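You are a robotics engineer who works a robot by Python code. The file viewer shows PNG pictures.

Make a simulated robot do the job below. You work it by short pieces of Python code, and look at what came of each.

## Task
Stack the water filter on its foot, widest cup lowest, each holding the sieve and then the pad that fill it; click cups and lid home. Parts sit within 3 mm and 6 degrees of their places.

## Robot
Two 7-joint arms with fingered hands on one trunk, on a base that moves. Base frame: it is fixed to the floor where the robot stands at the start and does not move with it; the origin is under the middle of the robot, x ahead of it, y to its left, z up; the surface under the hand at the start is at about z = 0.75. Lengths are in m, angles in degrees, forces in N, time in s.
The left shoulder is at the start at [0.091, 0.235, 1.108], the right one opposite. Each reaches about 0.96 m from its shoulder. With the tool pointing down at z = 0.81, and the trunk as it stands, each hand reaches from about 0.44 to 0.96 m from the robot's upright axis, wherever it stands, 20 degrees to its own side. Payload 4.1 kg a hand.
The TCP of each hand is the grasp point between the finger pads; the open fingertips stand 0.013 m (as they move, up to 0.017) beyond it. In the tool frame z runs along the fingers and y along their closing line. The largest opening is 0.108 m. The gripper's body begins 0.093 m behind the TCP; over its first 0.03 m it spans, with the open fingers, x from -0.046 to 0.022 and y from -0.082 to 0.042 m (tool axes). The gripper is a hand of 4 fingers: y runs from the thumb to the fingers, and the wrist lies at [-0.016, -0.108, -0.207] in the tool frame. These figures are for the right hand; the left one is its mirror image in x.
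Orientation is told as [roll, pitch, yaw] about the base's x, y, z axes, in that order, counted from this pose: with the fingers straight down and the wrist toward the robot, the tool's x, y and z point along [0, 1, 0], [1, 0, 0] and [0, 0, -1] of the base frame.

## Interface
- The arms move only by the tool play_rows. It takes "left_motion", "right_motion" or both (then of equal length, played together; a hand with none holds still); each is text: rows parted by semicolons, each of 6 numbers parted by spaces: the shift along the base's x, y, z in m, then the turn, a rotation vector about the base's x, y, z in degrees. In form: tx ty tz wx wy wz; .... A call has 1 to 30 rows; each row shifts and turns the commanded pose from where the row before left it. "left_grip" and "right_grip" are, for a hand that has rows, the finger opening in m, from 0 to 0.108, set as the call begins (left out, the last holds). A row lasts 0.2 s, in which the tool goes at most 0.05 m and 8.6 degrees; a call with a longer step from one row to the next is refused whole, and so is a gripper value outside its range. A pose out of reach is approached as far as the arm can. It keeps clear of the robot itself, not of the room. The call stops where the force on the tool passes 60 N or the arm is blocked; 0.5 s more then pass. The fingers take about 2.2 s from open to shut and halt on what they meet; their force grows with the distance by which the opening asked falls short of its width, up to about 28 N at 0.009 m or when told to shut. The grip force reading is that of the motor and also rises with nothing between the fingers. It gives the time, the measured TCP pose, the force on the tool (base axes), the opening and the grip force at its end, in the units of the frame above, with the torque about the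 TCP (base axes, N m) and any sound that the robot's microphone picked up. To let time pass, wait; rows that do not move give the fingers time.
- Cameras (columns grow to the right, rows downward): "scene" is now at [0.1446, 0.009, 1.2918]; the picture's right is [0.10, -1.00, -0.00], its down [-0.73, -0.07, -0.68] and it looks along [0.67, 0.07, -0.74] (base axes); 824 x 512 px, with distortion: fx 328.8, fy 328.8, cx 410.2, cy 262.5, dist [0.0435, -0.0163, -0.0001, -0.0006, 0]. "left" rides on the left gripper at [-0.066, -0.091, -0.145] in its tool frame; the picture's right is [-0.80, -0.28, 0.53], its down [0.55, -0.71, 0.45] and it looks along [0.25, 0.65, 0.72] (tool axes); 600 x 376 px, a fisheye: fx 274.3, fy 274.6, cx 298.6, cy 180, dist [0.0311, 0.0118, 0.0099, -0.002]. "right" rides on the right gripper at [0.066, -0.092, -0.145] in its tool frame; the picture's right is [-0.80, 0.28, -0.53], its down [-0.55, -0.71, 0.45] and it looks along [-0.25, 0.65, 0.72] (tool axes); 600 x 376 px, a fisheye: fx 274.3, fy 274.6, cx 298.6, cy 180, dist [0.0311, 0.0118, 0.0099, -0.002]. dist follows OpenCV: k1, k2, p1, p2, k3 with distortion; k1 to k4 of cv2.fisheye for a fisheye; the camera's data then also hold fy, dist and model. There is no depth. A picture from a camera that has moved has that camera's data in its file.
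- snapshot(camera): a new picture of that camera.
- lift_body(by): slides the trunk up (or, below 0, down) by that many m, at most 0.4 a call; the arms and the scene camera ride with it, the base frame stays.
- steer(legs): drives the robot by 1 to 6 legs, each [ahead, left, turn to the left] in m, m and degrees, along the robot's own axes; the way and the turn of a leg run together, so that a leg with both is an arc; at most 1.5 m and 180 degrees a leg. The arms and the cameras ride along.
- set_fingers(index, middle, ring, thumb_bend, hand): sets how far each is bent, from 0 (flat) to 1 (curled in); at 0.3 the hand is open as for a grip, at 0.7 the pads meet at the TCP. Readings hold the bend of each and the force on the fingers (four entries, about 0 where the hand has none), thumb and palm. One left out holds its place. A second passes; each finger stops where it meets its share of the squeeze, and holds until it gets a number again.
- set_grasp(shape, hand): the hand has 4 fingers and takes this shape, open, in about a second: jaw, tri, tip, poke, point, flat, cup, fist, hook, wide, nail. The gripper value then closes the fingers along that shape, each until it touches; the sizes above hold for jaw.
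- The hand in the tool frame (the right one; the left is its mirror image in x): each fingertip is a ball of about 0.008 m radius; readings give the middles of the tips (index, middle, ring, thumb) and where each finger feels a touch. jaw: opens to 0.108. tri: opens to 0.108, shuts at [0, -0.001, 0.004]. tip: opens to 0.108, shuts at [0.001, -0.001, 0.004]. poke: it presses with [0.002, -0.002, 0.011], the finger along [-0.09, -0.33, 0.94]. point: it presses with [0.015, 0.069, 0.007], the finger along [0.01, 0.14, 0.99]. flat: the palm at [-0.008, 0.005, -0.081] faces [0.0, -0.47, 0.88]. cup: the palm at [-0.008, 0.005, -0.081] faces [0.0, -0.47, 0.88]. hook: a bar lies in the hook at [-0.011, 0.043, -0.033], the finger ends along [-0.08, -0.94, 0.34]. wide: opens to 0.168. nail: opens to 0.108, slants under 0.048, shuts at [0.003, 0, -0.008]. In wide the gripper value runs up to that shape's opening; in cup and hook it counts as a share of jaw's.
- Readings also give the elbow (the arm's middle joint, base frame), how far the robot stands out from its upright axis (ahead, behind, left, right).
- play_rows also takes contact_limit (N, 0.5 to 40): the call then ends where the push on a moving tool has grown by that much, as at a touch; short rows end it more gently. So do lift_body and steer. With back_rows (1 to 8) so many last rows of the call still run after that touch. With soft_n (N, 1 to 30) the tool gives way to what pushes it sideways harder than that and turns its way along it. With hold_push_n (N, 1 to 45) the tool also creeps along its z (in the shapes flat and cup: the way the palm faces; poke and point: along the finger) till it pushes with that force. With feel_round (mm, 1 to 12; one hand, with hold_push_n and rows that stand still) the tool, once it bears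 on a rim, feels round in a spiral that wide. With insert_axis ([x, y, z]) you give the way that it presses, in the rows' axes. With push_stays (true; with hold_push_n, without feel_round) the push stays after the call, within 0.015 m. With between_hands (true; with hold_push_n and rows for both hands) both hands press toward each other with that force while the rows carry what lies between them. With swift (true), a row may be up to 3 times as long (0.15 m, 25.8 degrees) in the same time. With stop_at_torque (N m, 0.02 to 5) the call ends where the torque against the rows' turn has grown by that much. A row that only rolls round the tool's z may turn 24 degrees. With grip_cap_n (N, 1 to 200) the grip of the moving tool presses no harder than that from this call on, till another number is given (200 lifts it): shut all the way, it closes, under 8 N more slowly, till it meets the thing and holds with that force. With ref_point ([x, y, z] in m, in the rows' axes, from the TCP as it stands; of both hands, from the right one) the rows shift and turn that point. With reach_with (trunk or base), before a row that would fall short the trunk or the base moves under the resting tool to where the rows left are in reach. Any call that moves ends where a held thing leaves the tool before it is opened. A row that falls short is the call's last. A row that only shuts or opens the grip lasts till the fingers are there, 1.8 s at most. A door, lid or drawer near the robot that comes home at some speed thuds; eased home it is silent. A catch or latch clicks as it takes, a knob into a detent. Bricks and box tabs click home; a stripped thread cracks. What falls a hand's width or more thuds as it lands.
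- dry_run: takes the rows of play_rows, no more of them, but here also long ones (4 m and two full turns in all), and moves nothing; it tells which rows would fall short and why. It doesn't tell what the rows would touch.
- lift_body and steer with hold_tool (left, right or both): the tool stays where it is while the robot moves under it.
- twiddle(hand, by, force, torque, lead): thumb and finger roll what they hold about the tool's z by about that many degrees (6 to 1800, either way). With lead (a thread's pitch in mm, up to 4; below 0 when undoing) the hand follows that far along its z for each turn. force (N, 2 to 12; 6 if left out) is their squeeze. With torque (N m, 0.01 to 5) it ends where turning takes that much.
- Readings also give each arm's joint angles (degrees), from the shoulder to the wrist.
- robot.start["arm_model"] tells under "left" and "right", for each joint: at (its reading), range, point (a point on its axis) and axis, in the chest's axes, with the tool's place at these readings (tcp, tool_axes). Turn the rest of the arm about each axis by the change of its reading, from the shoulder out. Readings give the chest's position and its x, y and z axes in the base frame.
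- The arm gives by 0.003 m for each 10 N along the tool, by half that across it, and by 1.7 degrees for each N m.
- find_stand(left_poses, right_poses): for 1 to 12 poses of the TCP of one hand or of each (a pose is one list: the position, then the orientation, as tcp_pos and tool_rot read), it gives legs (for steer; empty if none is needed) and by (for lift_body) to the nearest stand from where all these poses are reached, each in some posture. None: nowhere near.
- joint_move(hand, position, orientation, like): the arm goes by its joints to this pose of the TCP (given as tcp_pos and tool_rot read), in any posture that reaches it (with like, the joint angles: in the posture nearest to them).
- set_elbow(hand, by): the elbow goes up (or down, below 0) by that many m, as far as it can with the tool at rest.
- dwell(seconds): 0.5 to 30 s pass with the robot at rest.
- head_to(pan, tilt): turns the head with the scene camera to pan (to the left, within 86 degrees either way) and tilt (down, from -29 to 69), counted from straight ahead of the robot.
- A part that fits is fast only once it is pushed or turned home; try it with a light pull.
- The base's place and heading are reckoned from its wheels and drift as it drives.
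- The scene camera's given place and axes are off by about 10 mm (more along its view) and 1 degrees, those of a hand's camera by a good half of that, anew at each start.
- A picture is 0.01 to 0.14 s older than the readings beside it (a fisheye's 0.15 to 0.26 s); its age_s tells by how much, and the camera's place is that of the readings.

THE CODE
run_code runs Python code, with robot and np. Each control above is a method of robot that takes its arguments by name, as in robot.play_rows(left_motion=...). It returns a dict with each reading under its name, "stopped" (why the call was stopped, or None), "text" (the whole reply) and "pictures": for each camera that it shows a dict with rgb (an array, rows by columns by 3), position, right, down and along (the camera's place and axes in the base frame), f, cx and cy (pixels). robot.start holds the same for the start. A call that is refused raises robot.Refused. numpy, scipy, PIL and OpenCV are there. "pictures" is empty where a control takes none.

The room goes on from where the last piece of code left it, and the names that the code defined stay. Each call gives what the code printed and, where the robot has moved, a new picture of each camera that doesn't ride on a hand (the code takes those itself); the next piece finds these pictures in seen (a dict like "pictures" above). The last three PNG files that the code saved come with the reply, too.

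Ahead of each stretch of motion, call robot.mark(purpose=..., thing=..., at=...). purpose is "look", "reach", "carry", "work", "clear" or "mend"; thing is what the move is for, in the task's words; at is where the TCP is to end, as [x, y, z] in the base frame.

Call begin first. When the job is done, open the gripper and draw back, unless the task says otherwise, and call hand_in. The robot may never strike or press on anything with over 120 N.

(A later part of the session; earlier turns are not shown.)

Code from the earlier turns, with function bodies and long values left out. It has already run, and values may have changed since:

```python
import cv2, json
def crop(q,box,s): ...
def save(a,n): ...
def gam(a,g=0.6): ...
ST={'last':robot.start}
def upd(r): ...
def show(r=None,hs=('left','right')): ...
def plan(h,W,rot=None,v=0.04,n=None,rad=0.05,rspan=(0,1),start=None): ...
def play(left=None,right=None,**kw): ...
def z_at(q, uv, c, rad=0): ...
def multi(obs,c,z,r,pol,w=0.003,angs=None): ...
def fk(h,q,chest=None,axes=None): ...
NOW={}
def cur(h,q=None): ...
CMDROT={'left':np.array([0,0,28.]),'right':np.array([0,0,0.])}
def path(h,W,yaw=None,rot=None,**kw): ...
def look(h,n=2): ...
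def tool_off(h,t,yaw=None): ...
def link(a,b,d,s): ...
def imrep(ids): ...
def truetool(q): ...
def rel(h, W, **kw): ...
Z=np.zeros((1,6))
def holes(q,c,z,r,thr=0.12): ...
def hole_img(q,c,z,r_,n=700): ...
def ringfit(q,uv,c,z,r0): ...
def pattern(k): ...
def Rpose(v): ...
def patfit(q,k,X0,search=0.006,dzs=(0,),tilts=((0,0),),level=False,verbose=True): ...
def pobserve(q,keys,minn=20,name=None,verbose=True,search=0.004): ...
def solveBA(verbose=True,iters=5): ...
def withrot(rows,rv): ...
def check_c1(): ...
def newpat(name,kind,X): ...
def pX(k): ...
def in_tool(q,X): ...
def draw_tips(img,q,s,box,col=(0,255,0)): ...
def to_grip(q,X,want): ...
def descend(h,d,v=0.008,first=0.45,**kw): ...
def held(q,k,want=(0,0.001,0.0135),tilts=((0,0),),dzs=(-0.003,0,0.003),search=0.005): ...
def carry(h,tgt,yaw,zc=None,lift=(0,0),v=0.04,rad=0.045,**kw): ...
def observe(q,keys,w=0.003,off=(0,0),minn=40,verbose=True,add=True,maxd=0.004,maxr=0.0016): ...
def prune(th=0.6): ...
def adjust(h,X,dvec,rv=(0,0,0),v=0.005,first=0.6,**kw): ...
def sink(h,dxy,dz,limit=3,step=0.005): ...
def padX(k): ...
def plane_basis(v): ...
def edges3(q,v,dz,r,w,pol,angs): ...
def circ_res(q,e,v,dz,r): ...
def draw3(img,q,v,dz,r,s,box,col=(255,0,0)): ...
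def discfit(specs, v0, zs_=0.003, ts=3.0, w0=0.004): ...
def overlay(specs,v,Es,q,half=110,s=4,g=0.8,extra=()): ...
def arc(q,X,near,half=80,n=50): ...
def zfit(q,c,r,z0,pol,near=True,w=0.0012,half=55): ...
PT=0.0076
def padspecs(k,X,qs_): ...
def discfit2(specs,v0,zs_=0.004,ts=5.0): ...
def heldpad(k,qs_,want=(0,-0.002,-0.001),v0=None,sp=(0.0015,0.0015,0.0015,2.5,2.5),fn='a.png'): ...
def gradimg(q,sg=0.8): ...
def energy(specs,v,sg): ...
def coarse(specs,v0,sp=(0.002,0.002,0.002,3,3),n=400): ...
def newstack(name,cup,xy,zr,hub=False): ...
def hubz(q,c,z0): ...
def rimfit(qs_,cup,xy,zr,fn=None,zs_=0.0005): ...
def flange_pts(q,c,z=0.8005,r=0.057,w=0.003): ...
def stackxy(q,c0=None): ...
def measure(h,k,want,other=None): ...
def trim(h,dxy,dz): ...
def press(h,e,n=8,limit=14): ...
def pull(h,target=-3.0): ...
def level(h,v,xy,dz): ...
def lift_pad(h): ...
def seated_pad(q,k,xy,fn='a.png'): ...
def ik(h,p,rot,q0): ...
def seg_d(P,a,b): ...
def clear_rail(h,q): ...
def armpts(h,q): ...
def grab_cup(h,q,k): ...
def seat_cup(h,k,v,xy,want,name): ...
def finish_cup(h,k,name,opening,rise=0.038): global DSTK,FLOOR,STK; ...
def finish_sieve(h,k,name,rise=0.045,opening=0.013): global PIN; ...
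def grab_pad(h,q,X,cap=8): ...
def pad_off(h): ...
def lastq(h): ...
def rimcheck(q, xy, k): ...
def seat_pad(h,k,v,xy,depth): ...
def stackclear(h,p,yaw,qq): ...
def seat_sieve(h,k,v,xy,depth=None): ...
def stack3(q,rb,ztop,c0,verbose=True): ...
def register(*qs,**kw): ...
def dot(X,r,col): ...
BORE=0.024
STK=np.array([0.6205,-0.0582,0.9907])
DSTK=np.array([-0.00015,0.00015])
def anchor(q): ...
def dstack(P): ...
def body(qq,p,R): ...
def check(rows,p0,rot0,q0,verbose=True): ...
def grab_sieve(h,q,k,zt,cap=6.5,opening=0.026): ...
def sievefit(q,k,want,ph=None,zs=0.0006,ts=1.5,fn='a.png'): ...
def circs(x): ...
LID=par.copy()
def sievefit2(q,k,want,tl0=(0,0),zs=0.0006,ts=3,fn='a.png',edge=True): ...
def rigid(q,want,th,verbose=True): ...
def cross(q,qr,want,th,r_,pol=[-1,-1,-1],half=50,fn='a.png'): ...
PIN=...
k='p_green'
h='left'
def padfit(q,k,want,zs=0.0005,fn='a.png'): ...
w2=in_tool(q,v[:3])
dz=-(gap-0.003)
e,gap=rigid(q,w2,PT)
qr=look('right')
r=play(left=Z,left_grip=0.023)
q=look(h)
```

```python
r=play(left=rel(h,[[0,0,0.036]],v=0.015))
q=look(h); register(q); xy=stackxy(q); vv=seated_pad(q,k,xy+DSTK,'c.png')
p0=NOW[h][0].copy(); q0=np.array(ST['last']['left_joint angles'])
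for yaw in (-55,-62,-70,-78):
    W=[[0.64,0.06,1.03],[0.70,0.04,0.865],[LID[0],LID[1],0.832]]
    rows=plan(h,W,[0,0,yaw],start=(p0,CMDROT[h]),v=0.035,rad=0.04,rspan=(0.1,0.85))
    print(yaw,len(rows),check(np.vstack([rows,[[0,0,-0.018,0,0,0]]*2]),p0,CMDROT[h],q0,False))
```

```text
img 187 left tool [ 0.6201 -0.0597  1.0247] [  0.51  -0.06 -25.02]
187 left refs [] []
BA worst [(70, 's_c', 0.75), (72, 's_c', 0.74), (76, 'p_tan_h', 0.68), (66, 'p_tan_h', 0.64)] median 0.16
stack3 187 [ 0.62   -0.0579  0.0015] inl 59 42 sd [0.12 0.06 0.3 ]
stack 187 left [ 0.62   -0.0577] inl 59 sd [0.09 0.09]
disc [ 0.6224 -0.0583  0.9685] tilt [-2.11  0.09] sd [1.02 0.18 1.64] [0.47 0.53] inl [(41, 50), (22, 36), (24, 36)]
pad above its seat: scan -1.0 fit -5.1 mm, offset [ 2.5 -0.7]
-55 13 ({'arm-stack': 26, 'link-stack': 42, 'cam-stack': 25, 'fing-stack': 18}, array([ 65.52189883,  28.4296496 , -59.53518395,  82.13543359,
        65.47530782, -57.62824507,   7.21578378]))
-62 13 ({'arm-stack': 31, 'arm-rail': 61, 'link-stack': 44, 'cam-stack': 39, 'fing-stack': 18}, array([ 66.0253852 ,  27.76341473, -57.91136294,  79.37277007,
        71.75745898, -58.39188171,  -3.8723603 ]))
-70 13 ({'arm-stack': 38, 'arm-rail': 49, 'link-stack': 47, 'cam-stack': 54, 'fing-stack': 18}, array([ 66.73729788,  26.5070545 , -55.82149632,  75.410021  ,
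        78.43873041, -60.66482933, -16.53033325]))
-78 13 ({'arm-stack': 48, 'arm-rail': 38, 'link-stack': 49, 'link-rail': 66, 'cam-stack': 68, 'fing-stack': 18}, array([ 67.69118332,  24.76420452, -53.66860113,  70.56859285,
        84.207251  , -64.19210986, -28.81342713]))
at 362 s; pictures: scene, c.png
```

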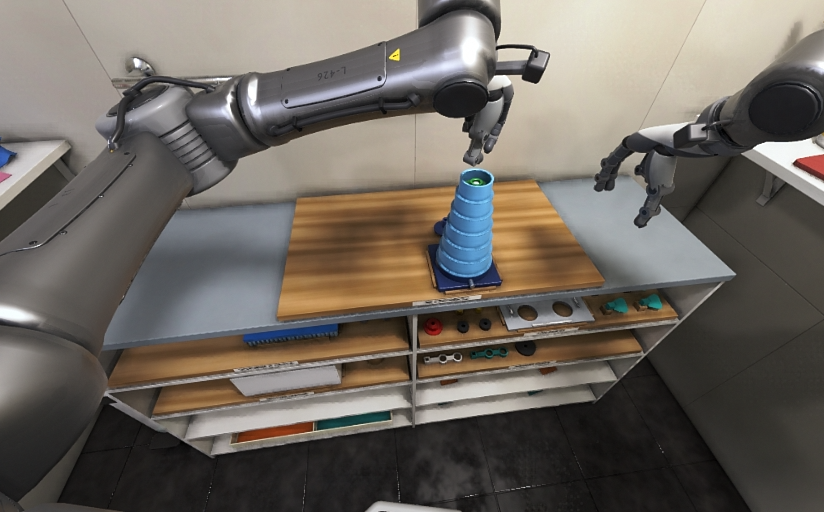

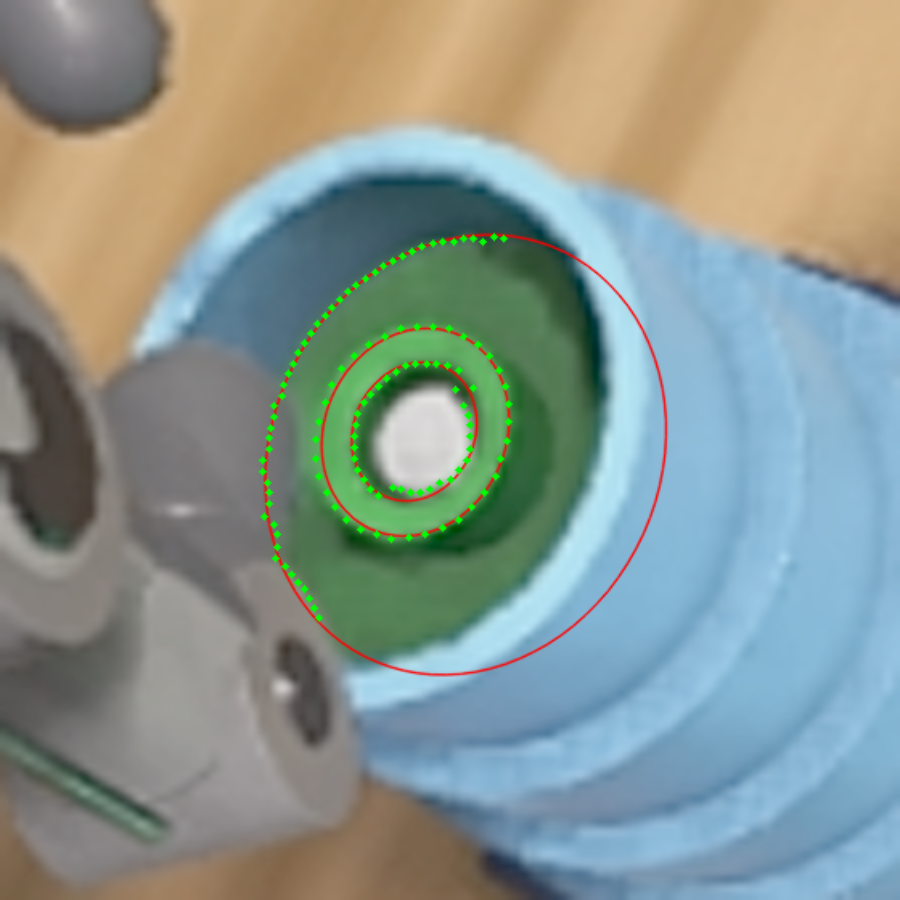

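```python
robot.mark(purpose="reach",thing="lid",at=[float(LID[0]),float(LID[1]),0.797])
upd(robot.set_grasp(shape='tri',hand=h)); cur(h)
W=[[0.64,0.06,1.03],[0.70,0.04,0.865],[LID[0],LID[1],0.83]]
rows=path(h,W,yaw=-72,v=0.035,rad=0.04,rspan=(0.1,0.85))
r=play(left=rows,left_grip=0.034); show(r,[h])
ANCH=False
LH=LID[2]-LID[3]
def lidspecs(q,v,parts=(0,1,2,3),vis=None):
    A=np.arange(0,360,8.); S=[(q,LH,0.009,None,A),(q,LH,0.005,None,A),(q,0,0.028,None,np.arange(0,360,5.)),(q,0,0.0234,None,A)]
    return [S[i] for i in parts]
def lidfit(q,v0,sp=(0.002,0.002,0.0015,0.5,0.5),zs=0.002,ts=2,fn='a.png'):
    specs=lidspecs(q,v0); v=coarse(specs,v0,sp); v,Es=discfit2(specs,v,zs_=zs,ts=ts); print('   in tool',(in_tool(q,v[:3])*1000).round(1))
    save(cv2.resize(overlay(specs,v,Es,q,60,7,0.55),(840,840)),fn); return v
q=look(h); v=lidfit(q,np.r_[LID[:2],LID[3],0,0]); stackxy(q)
save(gam(q['rgb'],0.7),'b.png')
```

```text
t 366.3 stopped: None
left [0.7337, -0.0201, 0.8305] [0.4, -0.3, -72.0] F [0.1, -0.6, 0.9] M [0.04, -0.01, 0.03] gap 0.0345 gf 0.1 [0.1, 0.1, 0.1, 0.0, 0.0, 0.1]
   tips [[-0.0086, 0.0251, 0.0034], [0.0084, 0.0251, 0.0027], [0.0261, -0.0073, -0.0601], [0.0023, -0.0247, 0.0021]] q [69.4, 28.3, -55.2, 77.8, 81.0, -62.7, -16.7]
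  > left joints allow a turn about the tool's z of: [40.0, -160.0]
img 188 left tool [ 0.7357 -0.0182  0.8286] [  0.49  -0.19 -71.95]
disc [ 0.7356 -0.0214  0.778 ] tilt [ 0.41 -0.34] sd [0.14 0.12 0.28] [0.15 0.19] inl [(28, 45), (41, 45), (62, 72), (20, 45)]
   in tool [-1.5  2.8 50.6]
stack 188 left [ 0.6219 -0.0597] inl 32 sd [0.1  0.07]
at 366 s; pictures: scene, a.png, b.png
```

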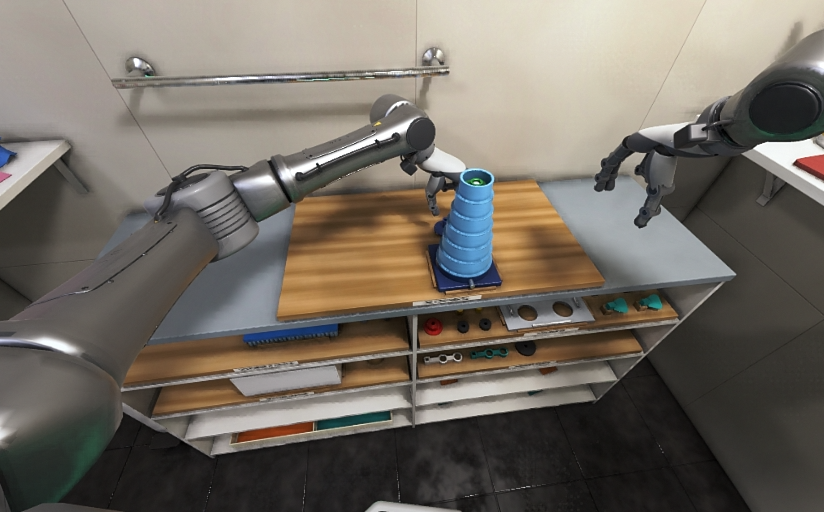

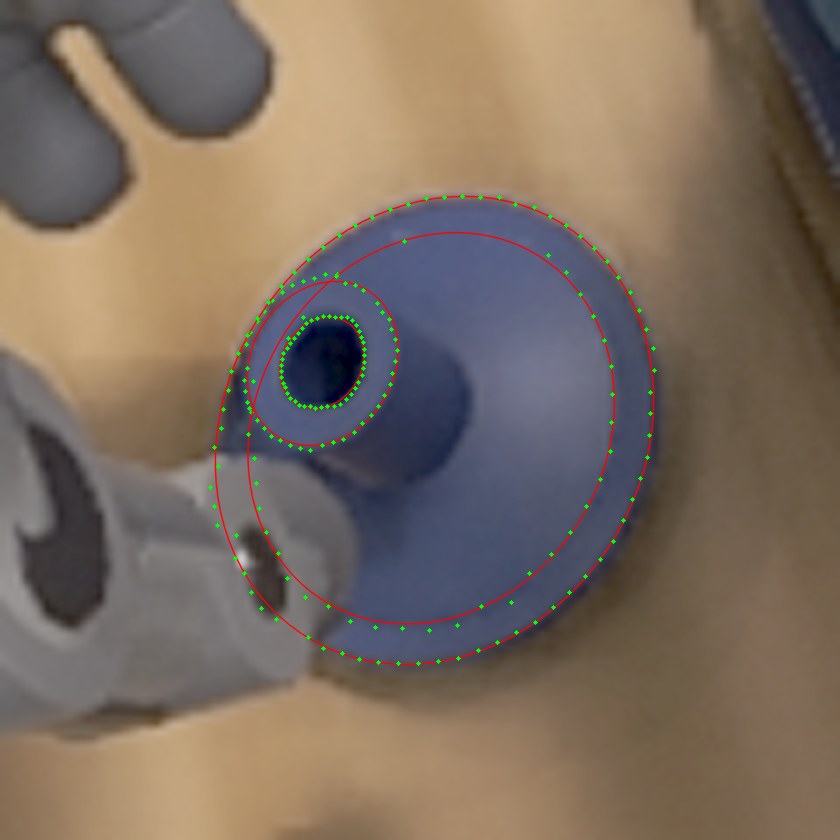

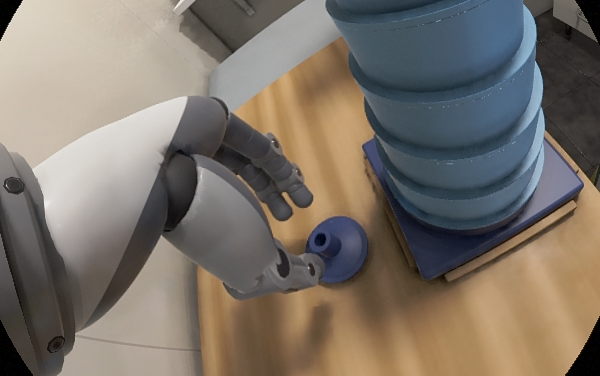

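```python
d=to_grip(q,v[:3],(0.0,0.001,0.0168)); print('descend',(d*1000).round(1))
r=play(left=rel(h,[[d[0],d[1],d[2]*0.35],d],v=0.008,rad=0.005),contact_limit=3); show(r,[h])
q=look(h); R,p=truetool(q); v=lidfit(q,np.r_[p+R@[0,0.001,0.0168],0,0],fn='b.png'); t=in_tool(q,v[:3])
if abs(t[0])<0.003 and abs(t[2]-0.0168)<0.0025:
    r=play(left=np.zeros((4,6)),left_grip=0.0,grip_cap_n=18); show(r,[h])
    q=look(h); R,p=truetool(q); v=lidfit(q,np.r_[p+R@[0,0.001,t[2]],0,0])
```

```text
descend [ -0.6  -2.2 -33.8]
t 368.3 stopped: None
left [0.7346, -0.0208, 0.7987] [0.4, -0.2, -72.0] F [-0.2, -0.2, -0.9] M [-0.01, 0.02, 0.03] gap 0.0345 gf 0.0 [0.0, 0.0, 0.0, 0.1, 0.1, 0.0]
   tips [[-0.0086, 0.0251, 0.0034], [0.0084, 0.0251, 0.0027], [0.0261, -0.0073, -0.0601], [0.0023, -0.0247, 0.0021]] q [67.2, 26.8, -56.1, 76.1, 79.5, -60.7, -18.1]
  > left joints allow a turn about the tool's z of: [40.0, -150.0]
img 189 left tool [ 0.7344 -0.0203  0.7966] [  0.49  -0.18 -72.01]
disc [ 0.7341 -0.0194  0.7781] tilt [ 0.17 -0.74] sd [0.14 0.12 0.25] [0.16 0.2 ] inl [(34, 45), (39, 45), (41, 72), (25, 45)]
   in tool [-0.1 -1.  18.4]
t 370.4 stopped: None
left [0.7346, -0.0206, 0.7986] [0.4, -0.2, -71.9] F [0.1, -0.8, -0.6] M [0.01, 0.02, -0.06] gap 0.0098 gf 12.7 [6.9, 6.4, 0.1, 0.1, 10.8, 0.0]
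   tips [[-0.0108, 0.0111, 0.0041], [0.0097, 0.01, 0.0036], [0.027, -0.0061, -0.0673], [-0.0003, -0.0136, 0.0039]] q [67.2, 26.8, -56.1, 76.1, 79.5, -60.6, -18.0]
  > left_mean force: [-0.04, 0.0, 0.31]
  > left_touch: [[-0.0069, 0.0065, 0.004], [0.0049, 0.0075, 0.0051], -, [0.0006, -0.0081, 0.0026]]
  > right_mean force: [-0.08, -0.18, -0.2]
  > left joints allow a turn about the tool's z of: [40.0, -150.0]
img 190 left tool [ 0.7344 -0.0201  0.7966] [  0.47  -0.19 -71.99]
disc [ 0.7342 -0.0217  0.7797] tilt [ 0.6  -0.04] sd [0.13 0.11 0.22] [0.21 0.18] inl [(23, 45), (28, 45), (51, 72), (23, 45)]
   in tool [-0.8  1.4 16.9]
at 370 s; pictures: scene, b.png, a.png
```

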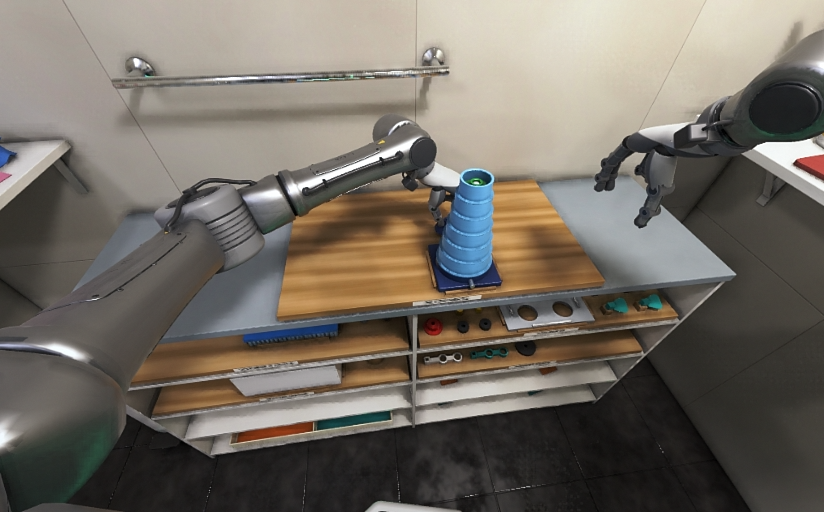

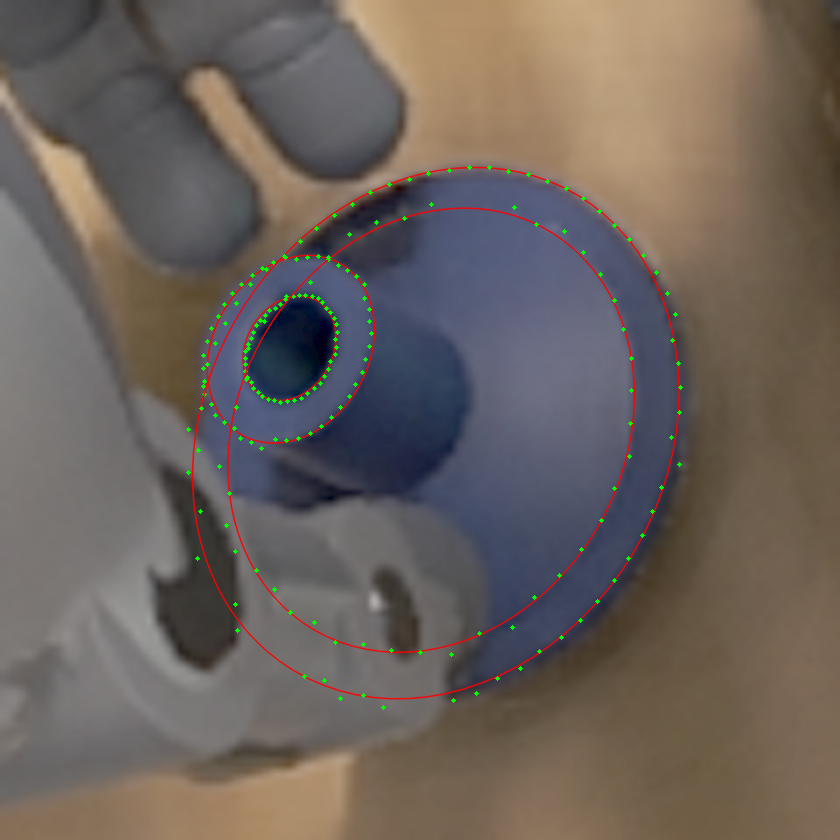

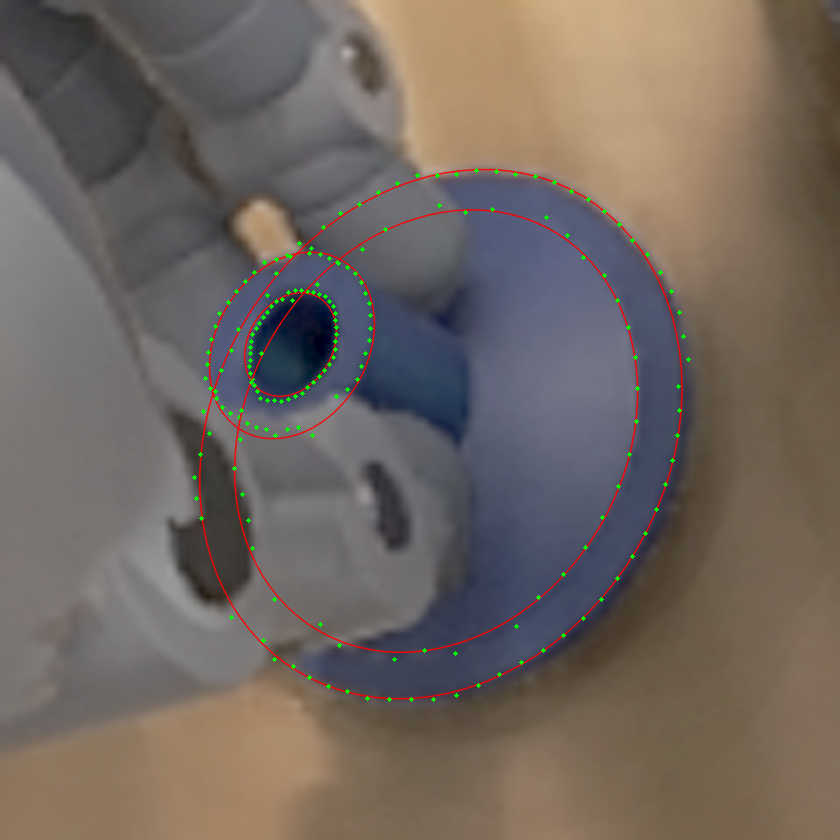

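```python
wl=np.array([-0.0004,0.0019,0.0178])
tgt=np.r_[STK[:2],STK[2]+0.038]-tool_off(h,(wl[0],wl[1],0),-25)
robot.mark(purpose="carry",thing="lid",at=[float(tgt[0]),float(tgt[1]),float(STK[2]+0.022)])
cur(h); p0=NOW[h][0].copy(); r0=CMDROT[h].copy(); zc=tgt[2]+0.016; q0=np.array(ST['last']['left_joint angles'])
W=[[p0[0]-0.002,p0[1]+0.003,0.83],[0.695,0.045,0.87],[0.64,0.06,zc],[tgt[0],tgt[1],zc],tgt]
rows=path(h,W,yaw=-25,v=0.035,rad=0.035,rspan=(0.1,0.8))
print(len(rows),check(rows,p0,r0,q0,False))
r=play(left=rows); show(r,[h])
q=look(h); R,p=truetool(q); v=lidfit(q,np.r_[p+R@wl,0,0],sp=(0.001,0.001,0.0005,2,2),zs=0.0004,ts=5); w2=in_tool(q,v[:3]); e,gap=rigid(q,w2,0.0085)
```

```text
14 ({'arm-stack': 44, 'arm-rail': 51, 'link-stack': 48, 'cam-stack': 58, 'fing-stack': 22}, array([ 82.2820696 ,  32.50235584, -54.39765662, 111.33369474,
        59.42422971, -91.61375305,  63.9105181 ]))
t 373.7 stopped: None
left [0.6184, -0.0609, 1.0289] [0.4, -0.1, -24.8] F [0.2, -0.2, 0.1] M [-0.01, 0.04, 0.0] gap 0.0084 gf 12.7 [7.2, 7.3, 0.0, 0.1, 10.4, 0.0]
   tips [[-0.0089, 0.0106, 0.0041], [0.0092, 0.0105, 0.0049], [0.0271, -0.0038, -0.0711], [-0.0003, -0.0136, 0.0039]] q [82.9, 32.4, -55.6, 112.1, 59.0, -91.6, 65.4]
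  > left_touch: [[-0.0058, 0.0057, 0.004], [0.0059, 0.0068, 0.0047], -, [0.0016, -0.0083, 0.0029]]
  > left joints allow a turn about the tool's z of: [140.0, -140.0]
img 191 left tool [ 0.6183 -0.0604  1.0256] [ 4.100e-01  1.000e-02 -2.472e+01]
disc [ 0.6181 -0.0615  1.0086] tilt [0.27 2.46] sd [0.21 0.07 0.27] [0.17 0.17] inl [(27, 45), (30, 45), (42, 72), (26, 45)]
   in tool [-1.3  0.4 16.9]
stack3 191 [ 0.621  -0.0589 -0.0021] inl 58 34 sd [0.11 0.08 0.28]
off [-2.7 -2.8] gap 11.1
at 374 s; pictures: scene, a.png
```

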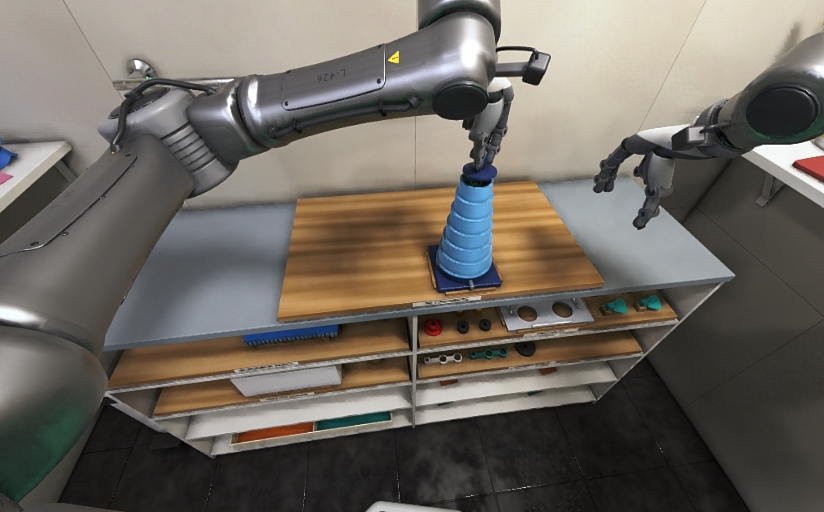

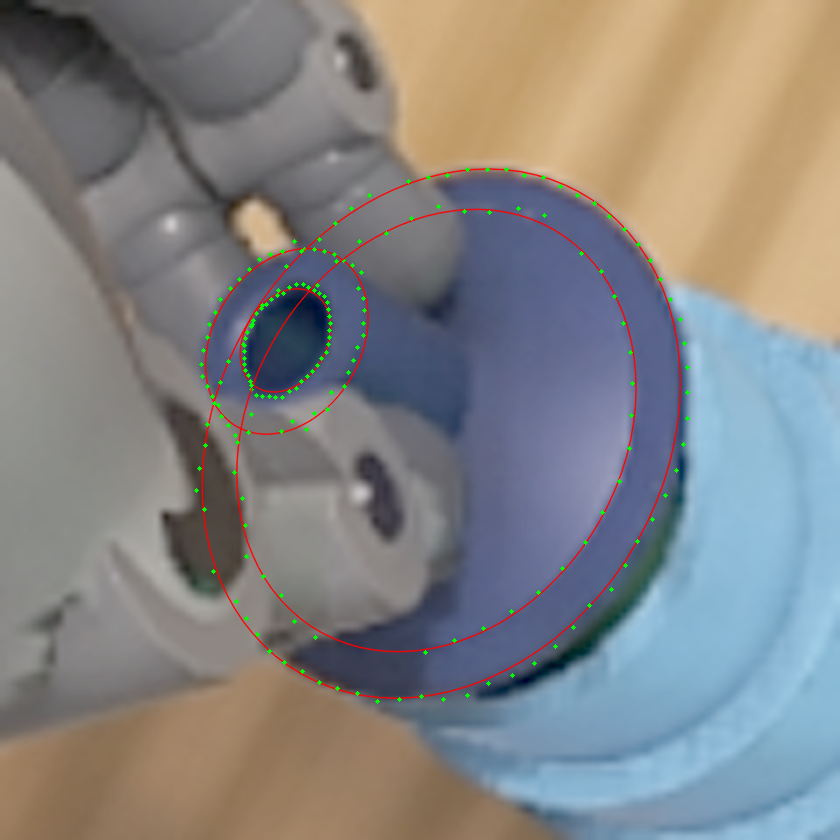

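```python
wl=np.array([-0.0006,0.0009,0.0178]); R,p=truetool(q); X=p+R@wl; xy=stackxy(q)
vv=np.r_[X,v[3:5]*0.85]; print('off',((X[:2]-xy-DSTK)*1000).round(1))
r=level(h,vv,xy+DSTK,-(0.0100-0.003))
q=look(h); R,p=truetool(q); v=lidfit(q,np.r_[p+R@wl,0,0],sp=(0.001,0.001,0.0003,2,2),zs=0.0002,ts=5); xy=stackxy(q); X=p+R@wl
print('off rigid',((X[:2]-xy-DSTK)*1000).round(1),'fit',((v[:2]-xy-DSTK)*1000).round(1),'gap',(X[2]-0.0085-STK[2])*1000)
qr=look('right'); save(gam(crop(qr,(70,0,160,40),11),0.6),'b.png')
```

```text
stack 191 left [ 0.6208 -0.059 ] inl 58 sd [0.09 0.09]
off [-1.8 -2.3]
img 192 left tool [ 0.6182 -0.0563  1.0225] [  1.04  -1.87 -24.83]
disc [ 0.6188 -0.0572  1.0052] tilt [-0.08  0.39] sd [0.2  0.06 0.25] [0.17 0.18] inl [(22, 45), (36, 45), (39, 72), (27, 45)]
   in tool [-0.9  0.3 17.3]
stack 192 left [ 0.6202 -0.0583] inl 60 sd [0.08 0.09]
off rigid [-0.6  1. ] fit [-1.3  0.9] gap 5.501885444752941
img 193 right tool [ 0.5982 -0.2885  0.9711] [ 0.11 -0.55 12.34]
at 375 s; pictures: scene, a.png, b.png
```

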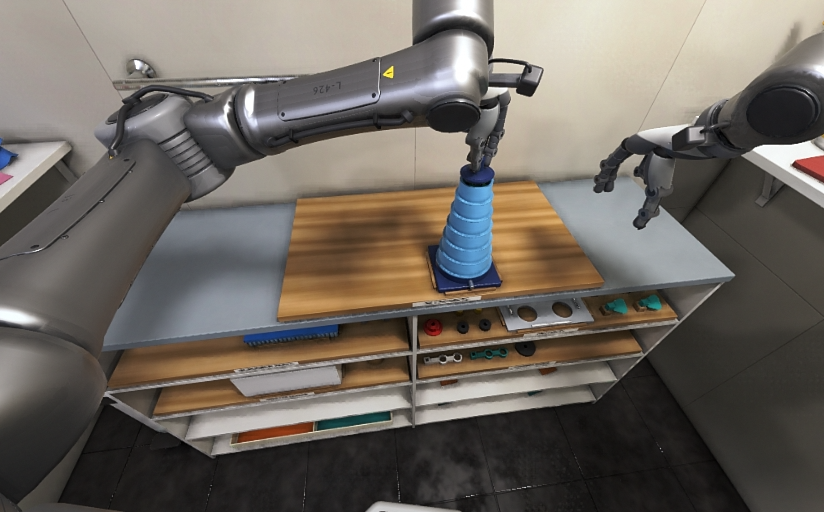

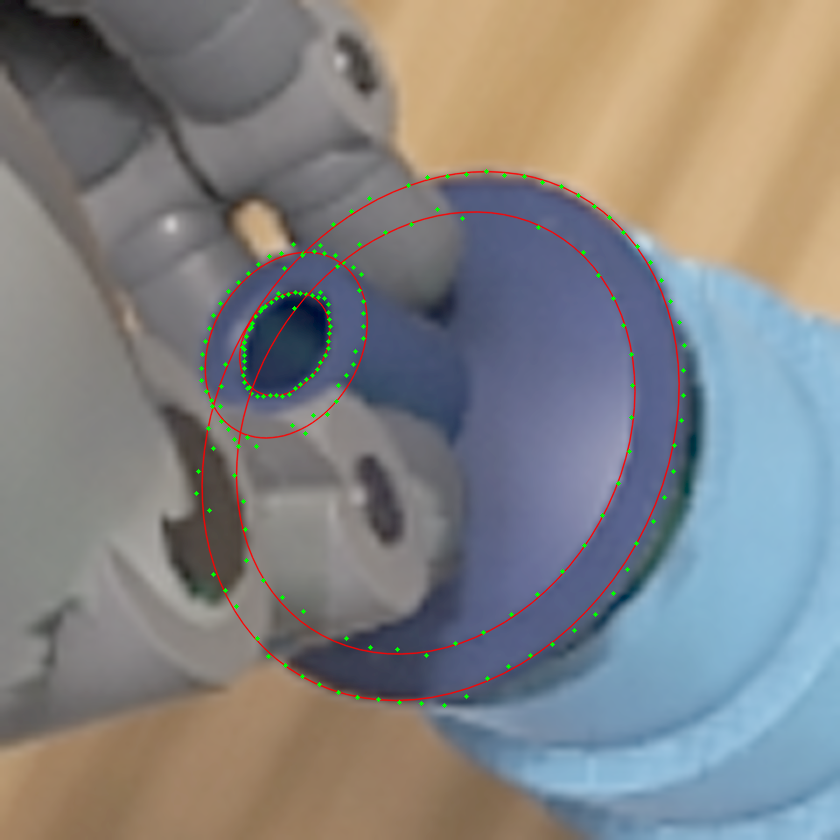

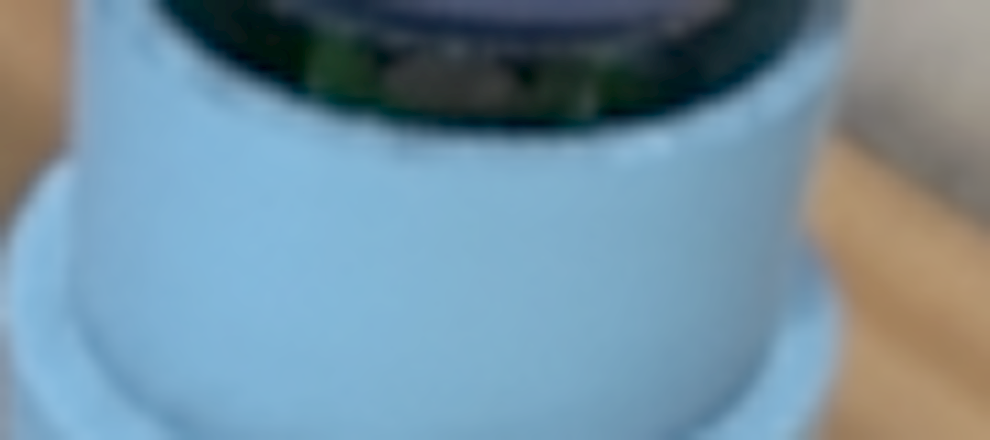

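```python
r=trim(h,np.array([0.0007,-0.001]),-0.004)
q=look(h); R,p=truetool(q); v=lidfit(q,np.r_[p+R@wl,0,0],sp=(0.001,0.001,0.0003,2,2),zs=0.0002,ts=5); xy=stackxy(q); X=p+R@wl
print('off rigid',((X[:2]-xy-DSTK)*1000).round(1),'fit',((v[:2]-xy-DSTK)*1000).round(1),'gap',(X[2]-0.0085-STK[2])*1000)
qr=look('right'); xr=stack3(qr,BORE,STK[2],STK); box=(70,0,160,40); img=gam(crop(qr,box,11),0.6).copy()
vr=np.r_[xr[:2]+X[:2]-xy-DSTK,X[2]+xr[2],0,0]; draw3(img,qr,vr,-0.003,0.028,11,box); draw3(img,qr,vr,-0.0085,0.0235,11,box,(255,255,0))
save(np.vstack([gam(crop(qr,box,11),0.6),img]),'b.png')
```

```text
img 194 left tool [ 0.6185 -0.0558  1.0172] [  1.03  -1.78 -24.91]
disc [ 0.6193 -0.0567  0.9996] tilt [-0.27  0.13] sd [0.2  0.06 0.25] [0.19 0.19] inl [(23, 45), (38, 45), (42, 72), (26, 45)]
   in tool [-0.8  0.6 17.6]
stack 194 left [ 0.6188 -0.0576] inl 60 sd [0.08 0.09]
off rigid [1.1 0.8] fit [0.7 0.7] gap 0.229328235455184
img 195 right tool [ 0.5983 -0.2885  0.9711] [ 0.1  -0.55 12.34]
stack3 195 [ 6.195e-01 -5.850e-02 -3.000e-04] inl 60 36 sd [0.1  0.13 0.12]
at 376 s; pictures: scene, a.png, b.png
```

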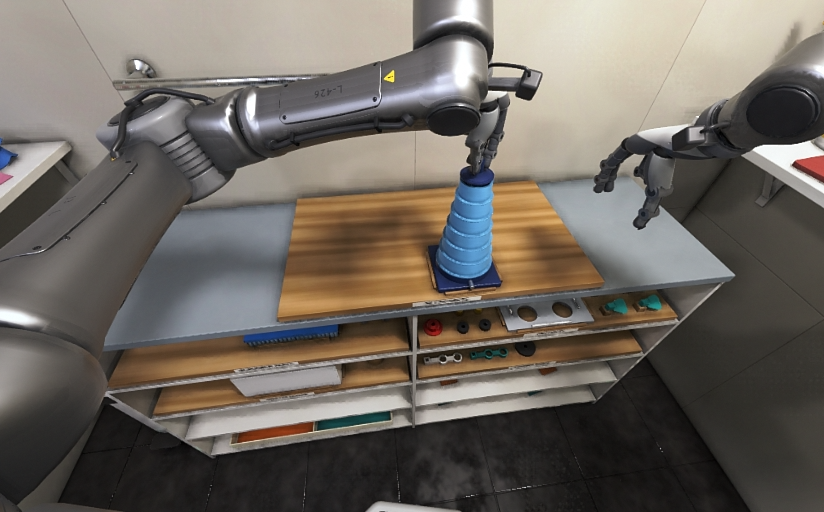

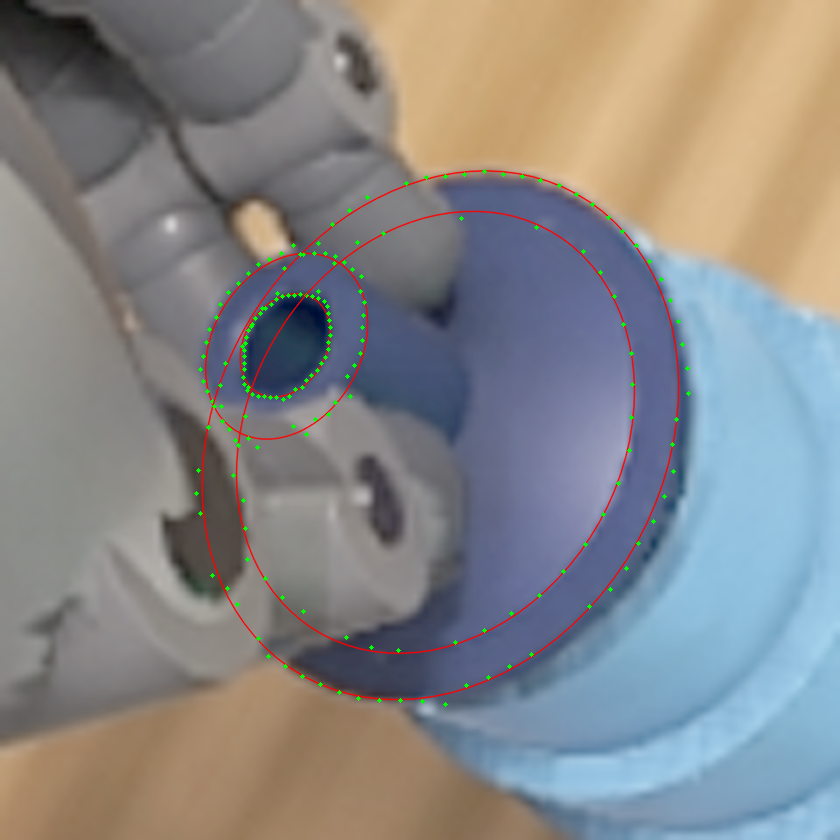

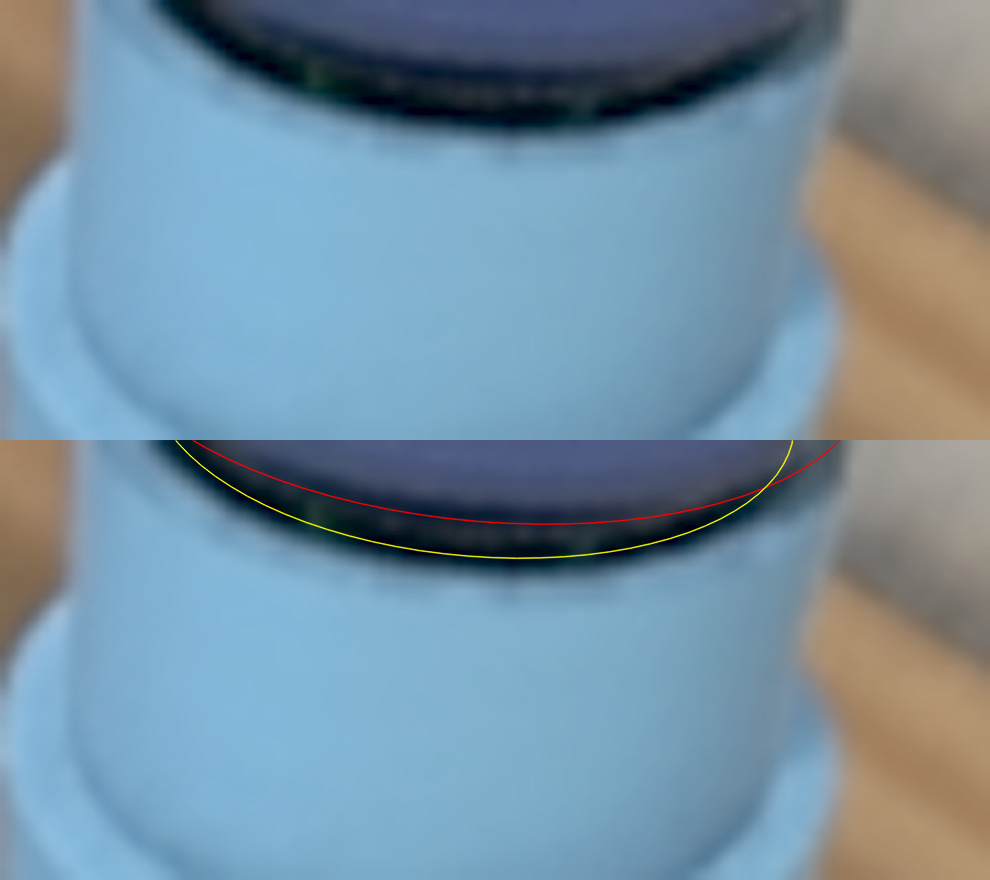

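```python
robot.mark(purpose="work",thing="lid",at=[float(STK[0]),float(STK[1]),float(STK[2]+0.021)])
r=press(h,np.array([-0.0005,-0.0005]),n=8,limit=14)
q=look(h); R,p=truetool(q); v=lidfit(q,np.r_[p+R@wl,0,0],sp=(0.001,0.001,0.001,2,2),zs=0.001,ts=5); xy=stackxy(q)
print('fit',((v[:2]-xy-DSTK)*1000).round(1),'flange top over rim',(v[2]-STK[2])*1000)
qr=look('right'); save(gam(crop(qr,(70,0,160,40),11),0.6),'b.png')
```

```text
t 378.1 stopped: stopped in row 9 (left hand): the force on the tool changed by as much as was asked; the commanded pose now lies on the row's line, as far along as the tool got
left [0.6214, -0.0584, 1.0112] [1.0, -2.4, -24.7] F [-0.5, -0.6, 2.1] M [0.01, -0.01, 0.01] gap 0.0092 gf 17.9 [10.1, 10.1, 0.0, 0.0, 15.7, 0.1]
   tips [[-0.01, 0.0099, 0.0037], [0.0098, 0.0089, 0.0048], [0.0271, -0.0038, -0.0711], [0.0003, -0.0144, 0.0027]] q [80.7, 32.7, -57.2, 113.9, 54.4, -90.3, 66.1]
  > left_touch: [[-0.0072, 0.0062, 0.0037], [0.0054, 0.0065, 0.0058], -, [0.0015, -0.0077, 0.0027]]
  > left joints allow a turn about the tool's z of: [160.0, -140.0]
  > heard: snap
  > stopped in row 9 (left hand): the force on the tool changed by as much as was asked; the commanded pose now lies on the row's line, as far along as the tool got
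img 196 left tool [ 0.6207 -0.0578  1.0102] [  1.14  -2.36 -24.74]
disc [ 0.6211 -0.0588  0.9945] tilt [ 0.61 -0.19] sd [0.25 0.06 0.29] [0.18 0.19] inl [(19, 45), (37, 45), (34, 72), (24, 45)]
   in tool [-1.1  0.2 15.8]
stack 196 left [ 0.621  -0.0584] inl 60 sd [0.08 0.09]
fit [ 0.2 -0.5] flange top over rim 3.7505462130856815
img 197 right tool [ 0.5981 -0.2884  0.9712] [ 0.1  -0.56 12.33]
at 378 s; pictures: scene, a.png, b.png
```

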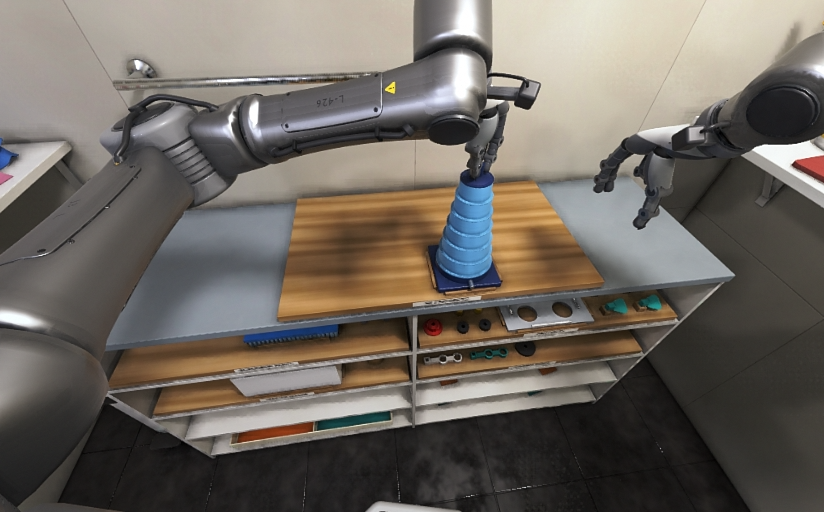

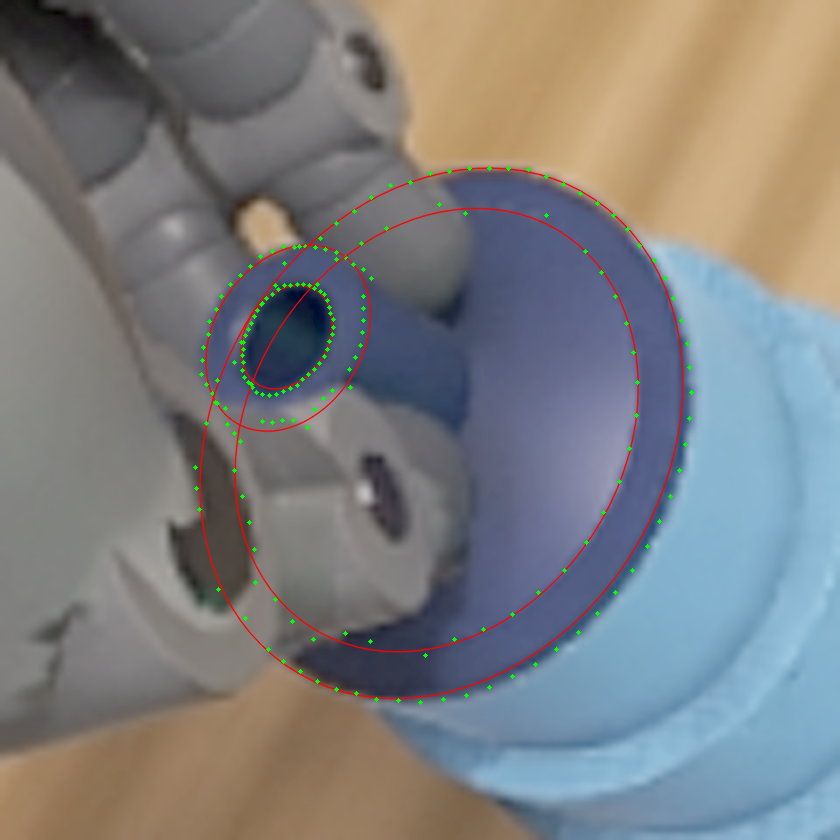

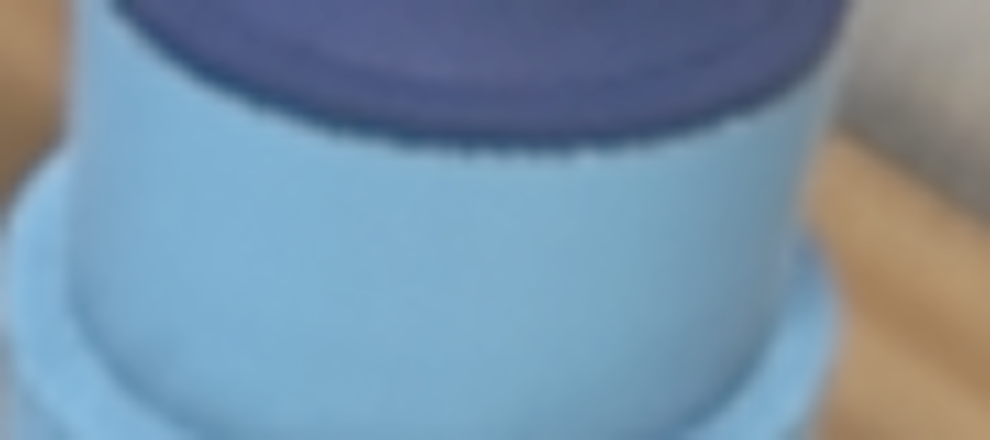

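```python
r=pull(h); F=r['left_mean force'][2]
qr=look('right'); save(gam(crop(qr,(70,0,160,40),11),0.6),'b.png')
if F<-1.2:
    tgt=[0.55,0.20,1.0]
    robot.mark(purpose="clear",thing="lid",at=tgt)
    r=play(left=Z,left_grip=0.036); show(r,[h])
    r=play(left=rel(h,[[0,0,0.04]],v=0.015))
    q=look(h); xy=stackxy(q); v=lidfit(q,np.r_[xy+DSTK,STK[2]+0.003,0,0],sp=(0.001,0.001,0.002,1,1),zs=0.003,ts=5)
    print('fit',((v[:2]-xy-DSTK)*1000).round(1),'flange top over rim',(v[2]-STK[2])*1000)
    rows=path(h,[[0.60,0.06,1.055],tgt],yaw=-15,v=0.04,rad=0.05)
    r=play(left=rows,left_grip=0.08); show(r,[h])
```

```text
pull 2.5 mm [-0.33, 0.62, -1.36] [] None
img 198 right tool [ 0.5983 -0.2885  0.9712] [ 0.1  -0.55 12.34]
t 380.9 stopped: None
left [0.6203, -0.0591, 1.0117] [1.0, -2.3, -24.8] F [0.6, -0.4, 0.0] M [0.02, 0.01, 0.01] gap 0.0389 gf 0.0 [0.1, 0.0, 0.0, 0.0, 0.0, 0.1]
   tips [[-0.01, 0.0258, 0.0039], [0.01, 0.0257, 0.004], [0.0265, -0.0077, -0.0605], [0.0016, -0.027, 0.0025]] q [80.8, 32.7, -57.1, 114.0, 54.6, -90.4, 66.1]
  > left_mean force: [0.09, 0.34, -0.58]
  > right_mean force: [0.01, 0.06, -0.02]
  > left joints allow a turn about the tool's z of: [160.0, -140.0]
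img 199 left tool [ 0.618  -0.0565  1.051 ] [  1.01  -2.23 -24.8 ]
stack 199 left [ 0.6209 -0.0566] inl 59 sd [0.09 0.12]
disc [ 0.6181 -0.0567  1.0012] tilt [1.35 0.61] sd [0.24 0.07 0.36] [0.21 0.2 ] inl [(29, 45), (28, 45), (47, 72), (15, 45)]
   in tool [-1.1 -1.8 49.8]
fit [-2.6 -0.2] flange top over rim 10.450627829497904
t 385.1 stopped: None
left [0.5527, 0.1993, 1.0014] [0.3, 0.0, -15.0] F [-0.5, 0.5, 0.2] M [-0.02, 0.03, -0.01] gap 0.0783 gf 0.0 [0.0, 0.1, 0.1, 0.0, 0.0, 0.1]
   tips [[-0.0104, 0.0477, 0.0041], [0.0091, 0.0476, 0.0042], [0.0265, -0.0077, -0.0605], [0.0055, -0.0468, 0.0036]] q [61.1, 68.5, -39.7, 138.7, 66.7, -88.4, 63.9]
  > left joints allow a turn about the tool's z of: [230.0, -100.0]
at 385 s; pictures: scene, b.png, a.png
```

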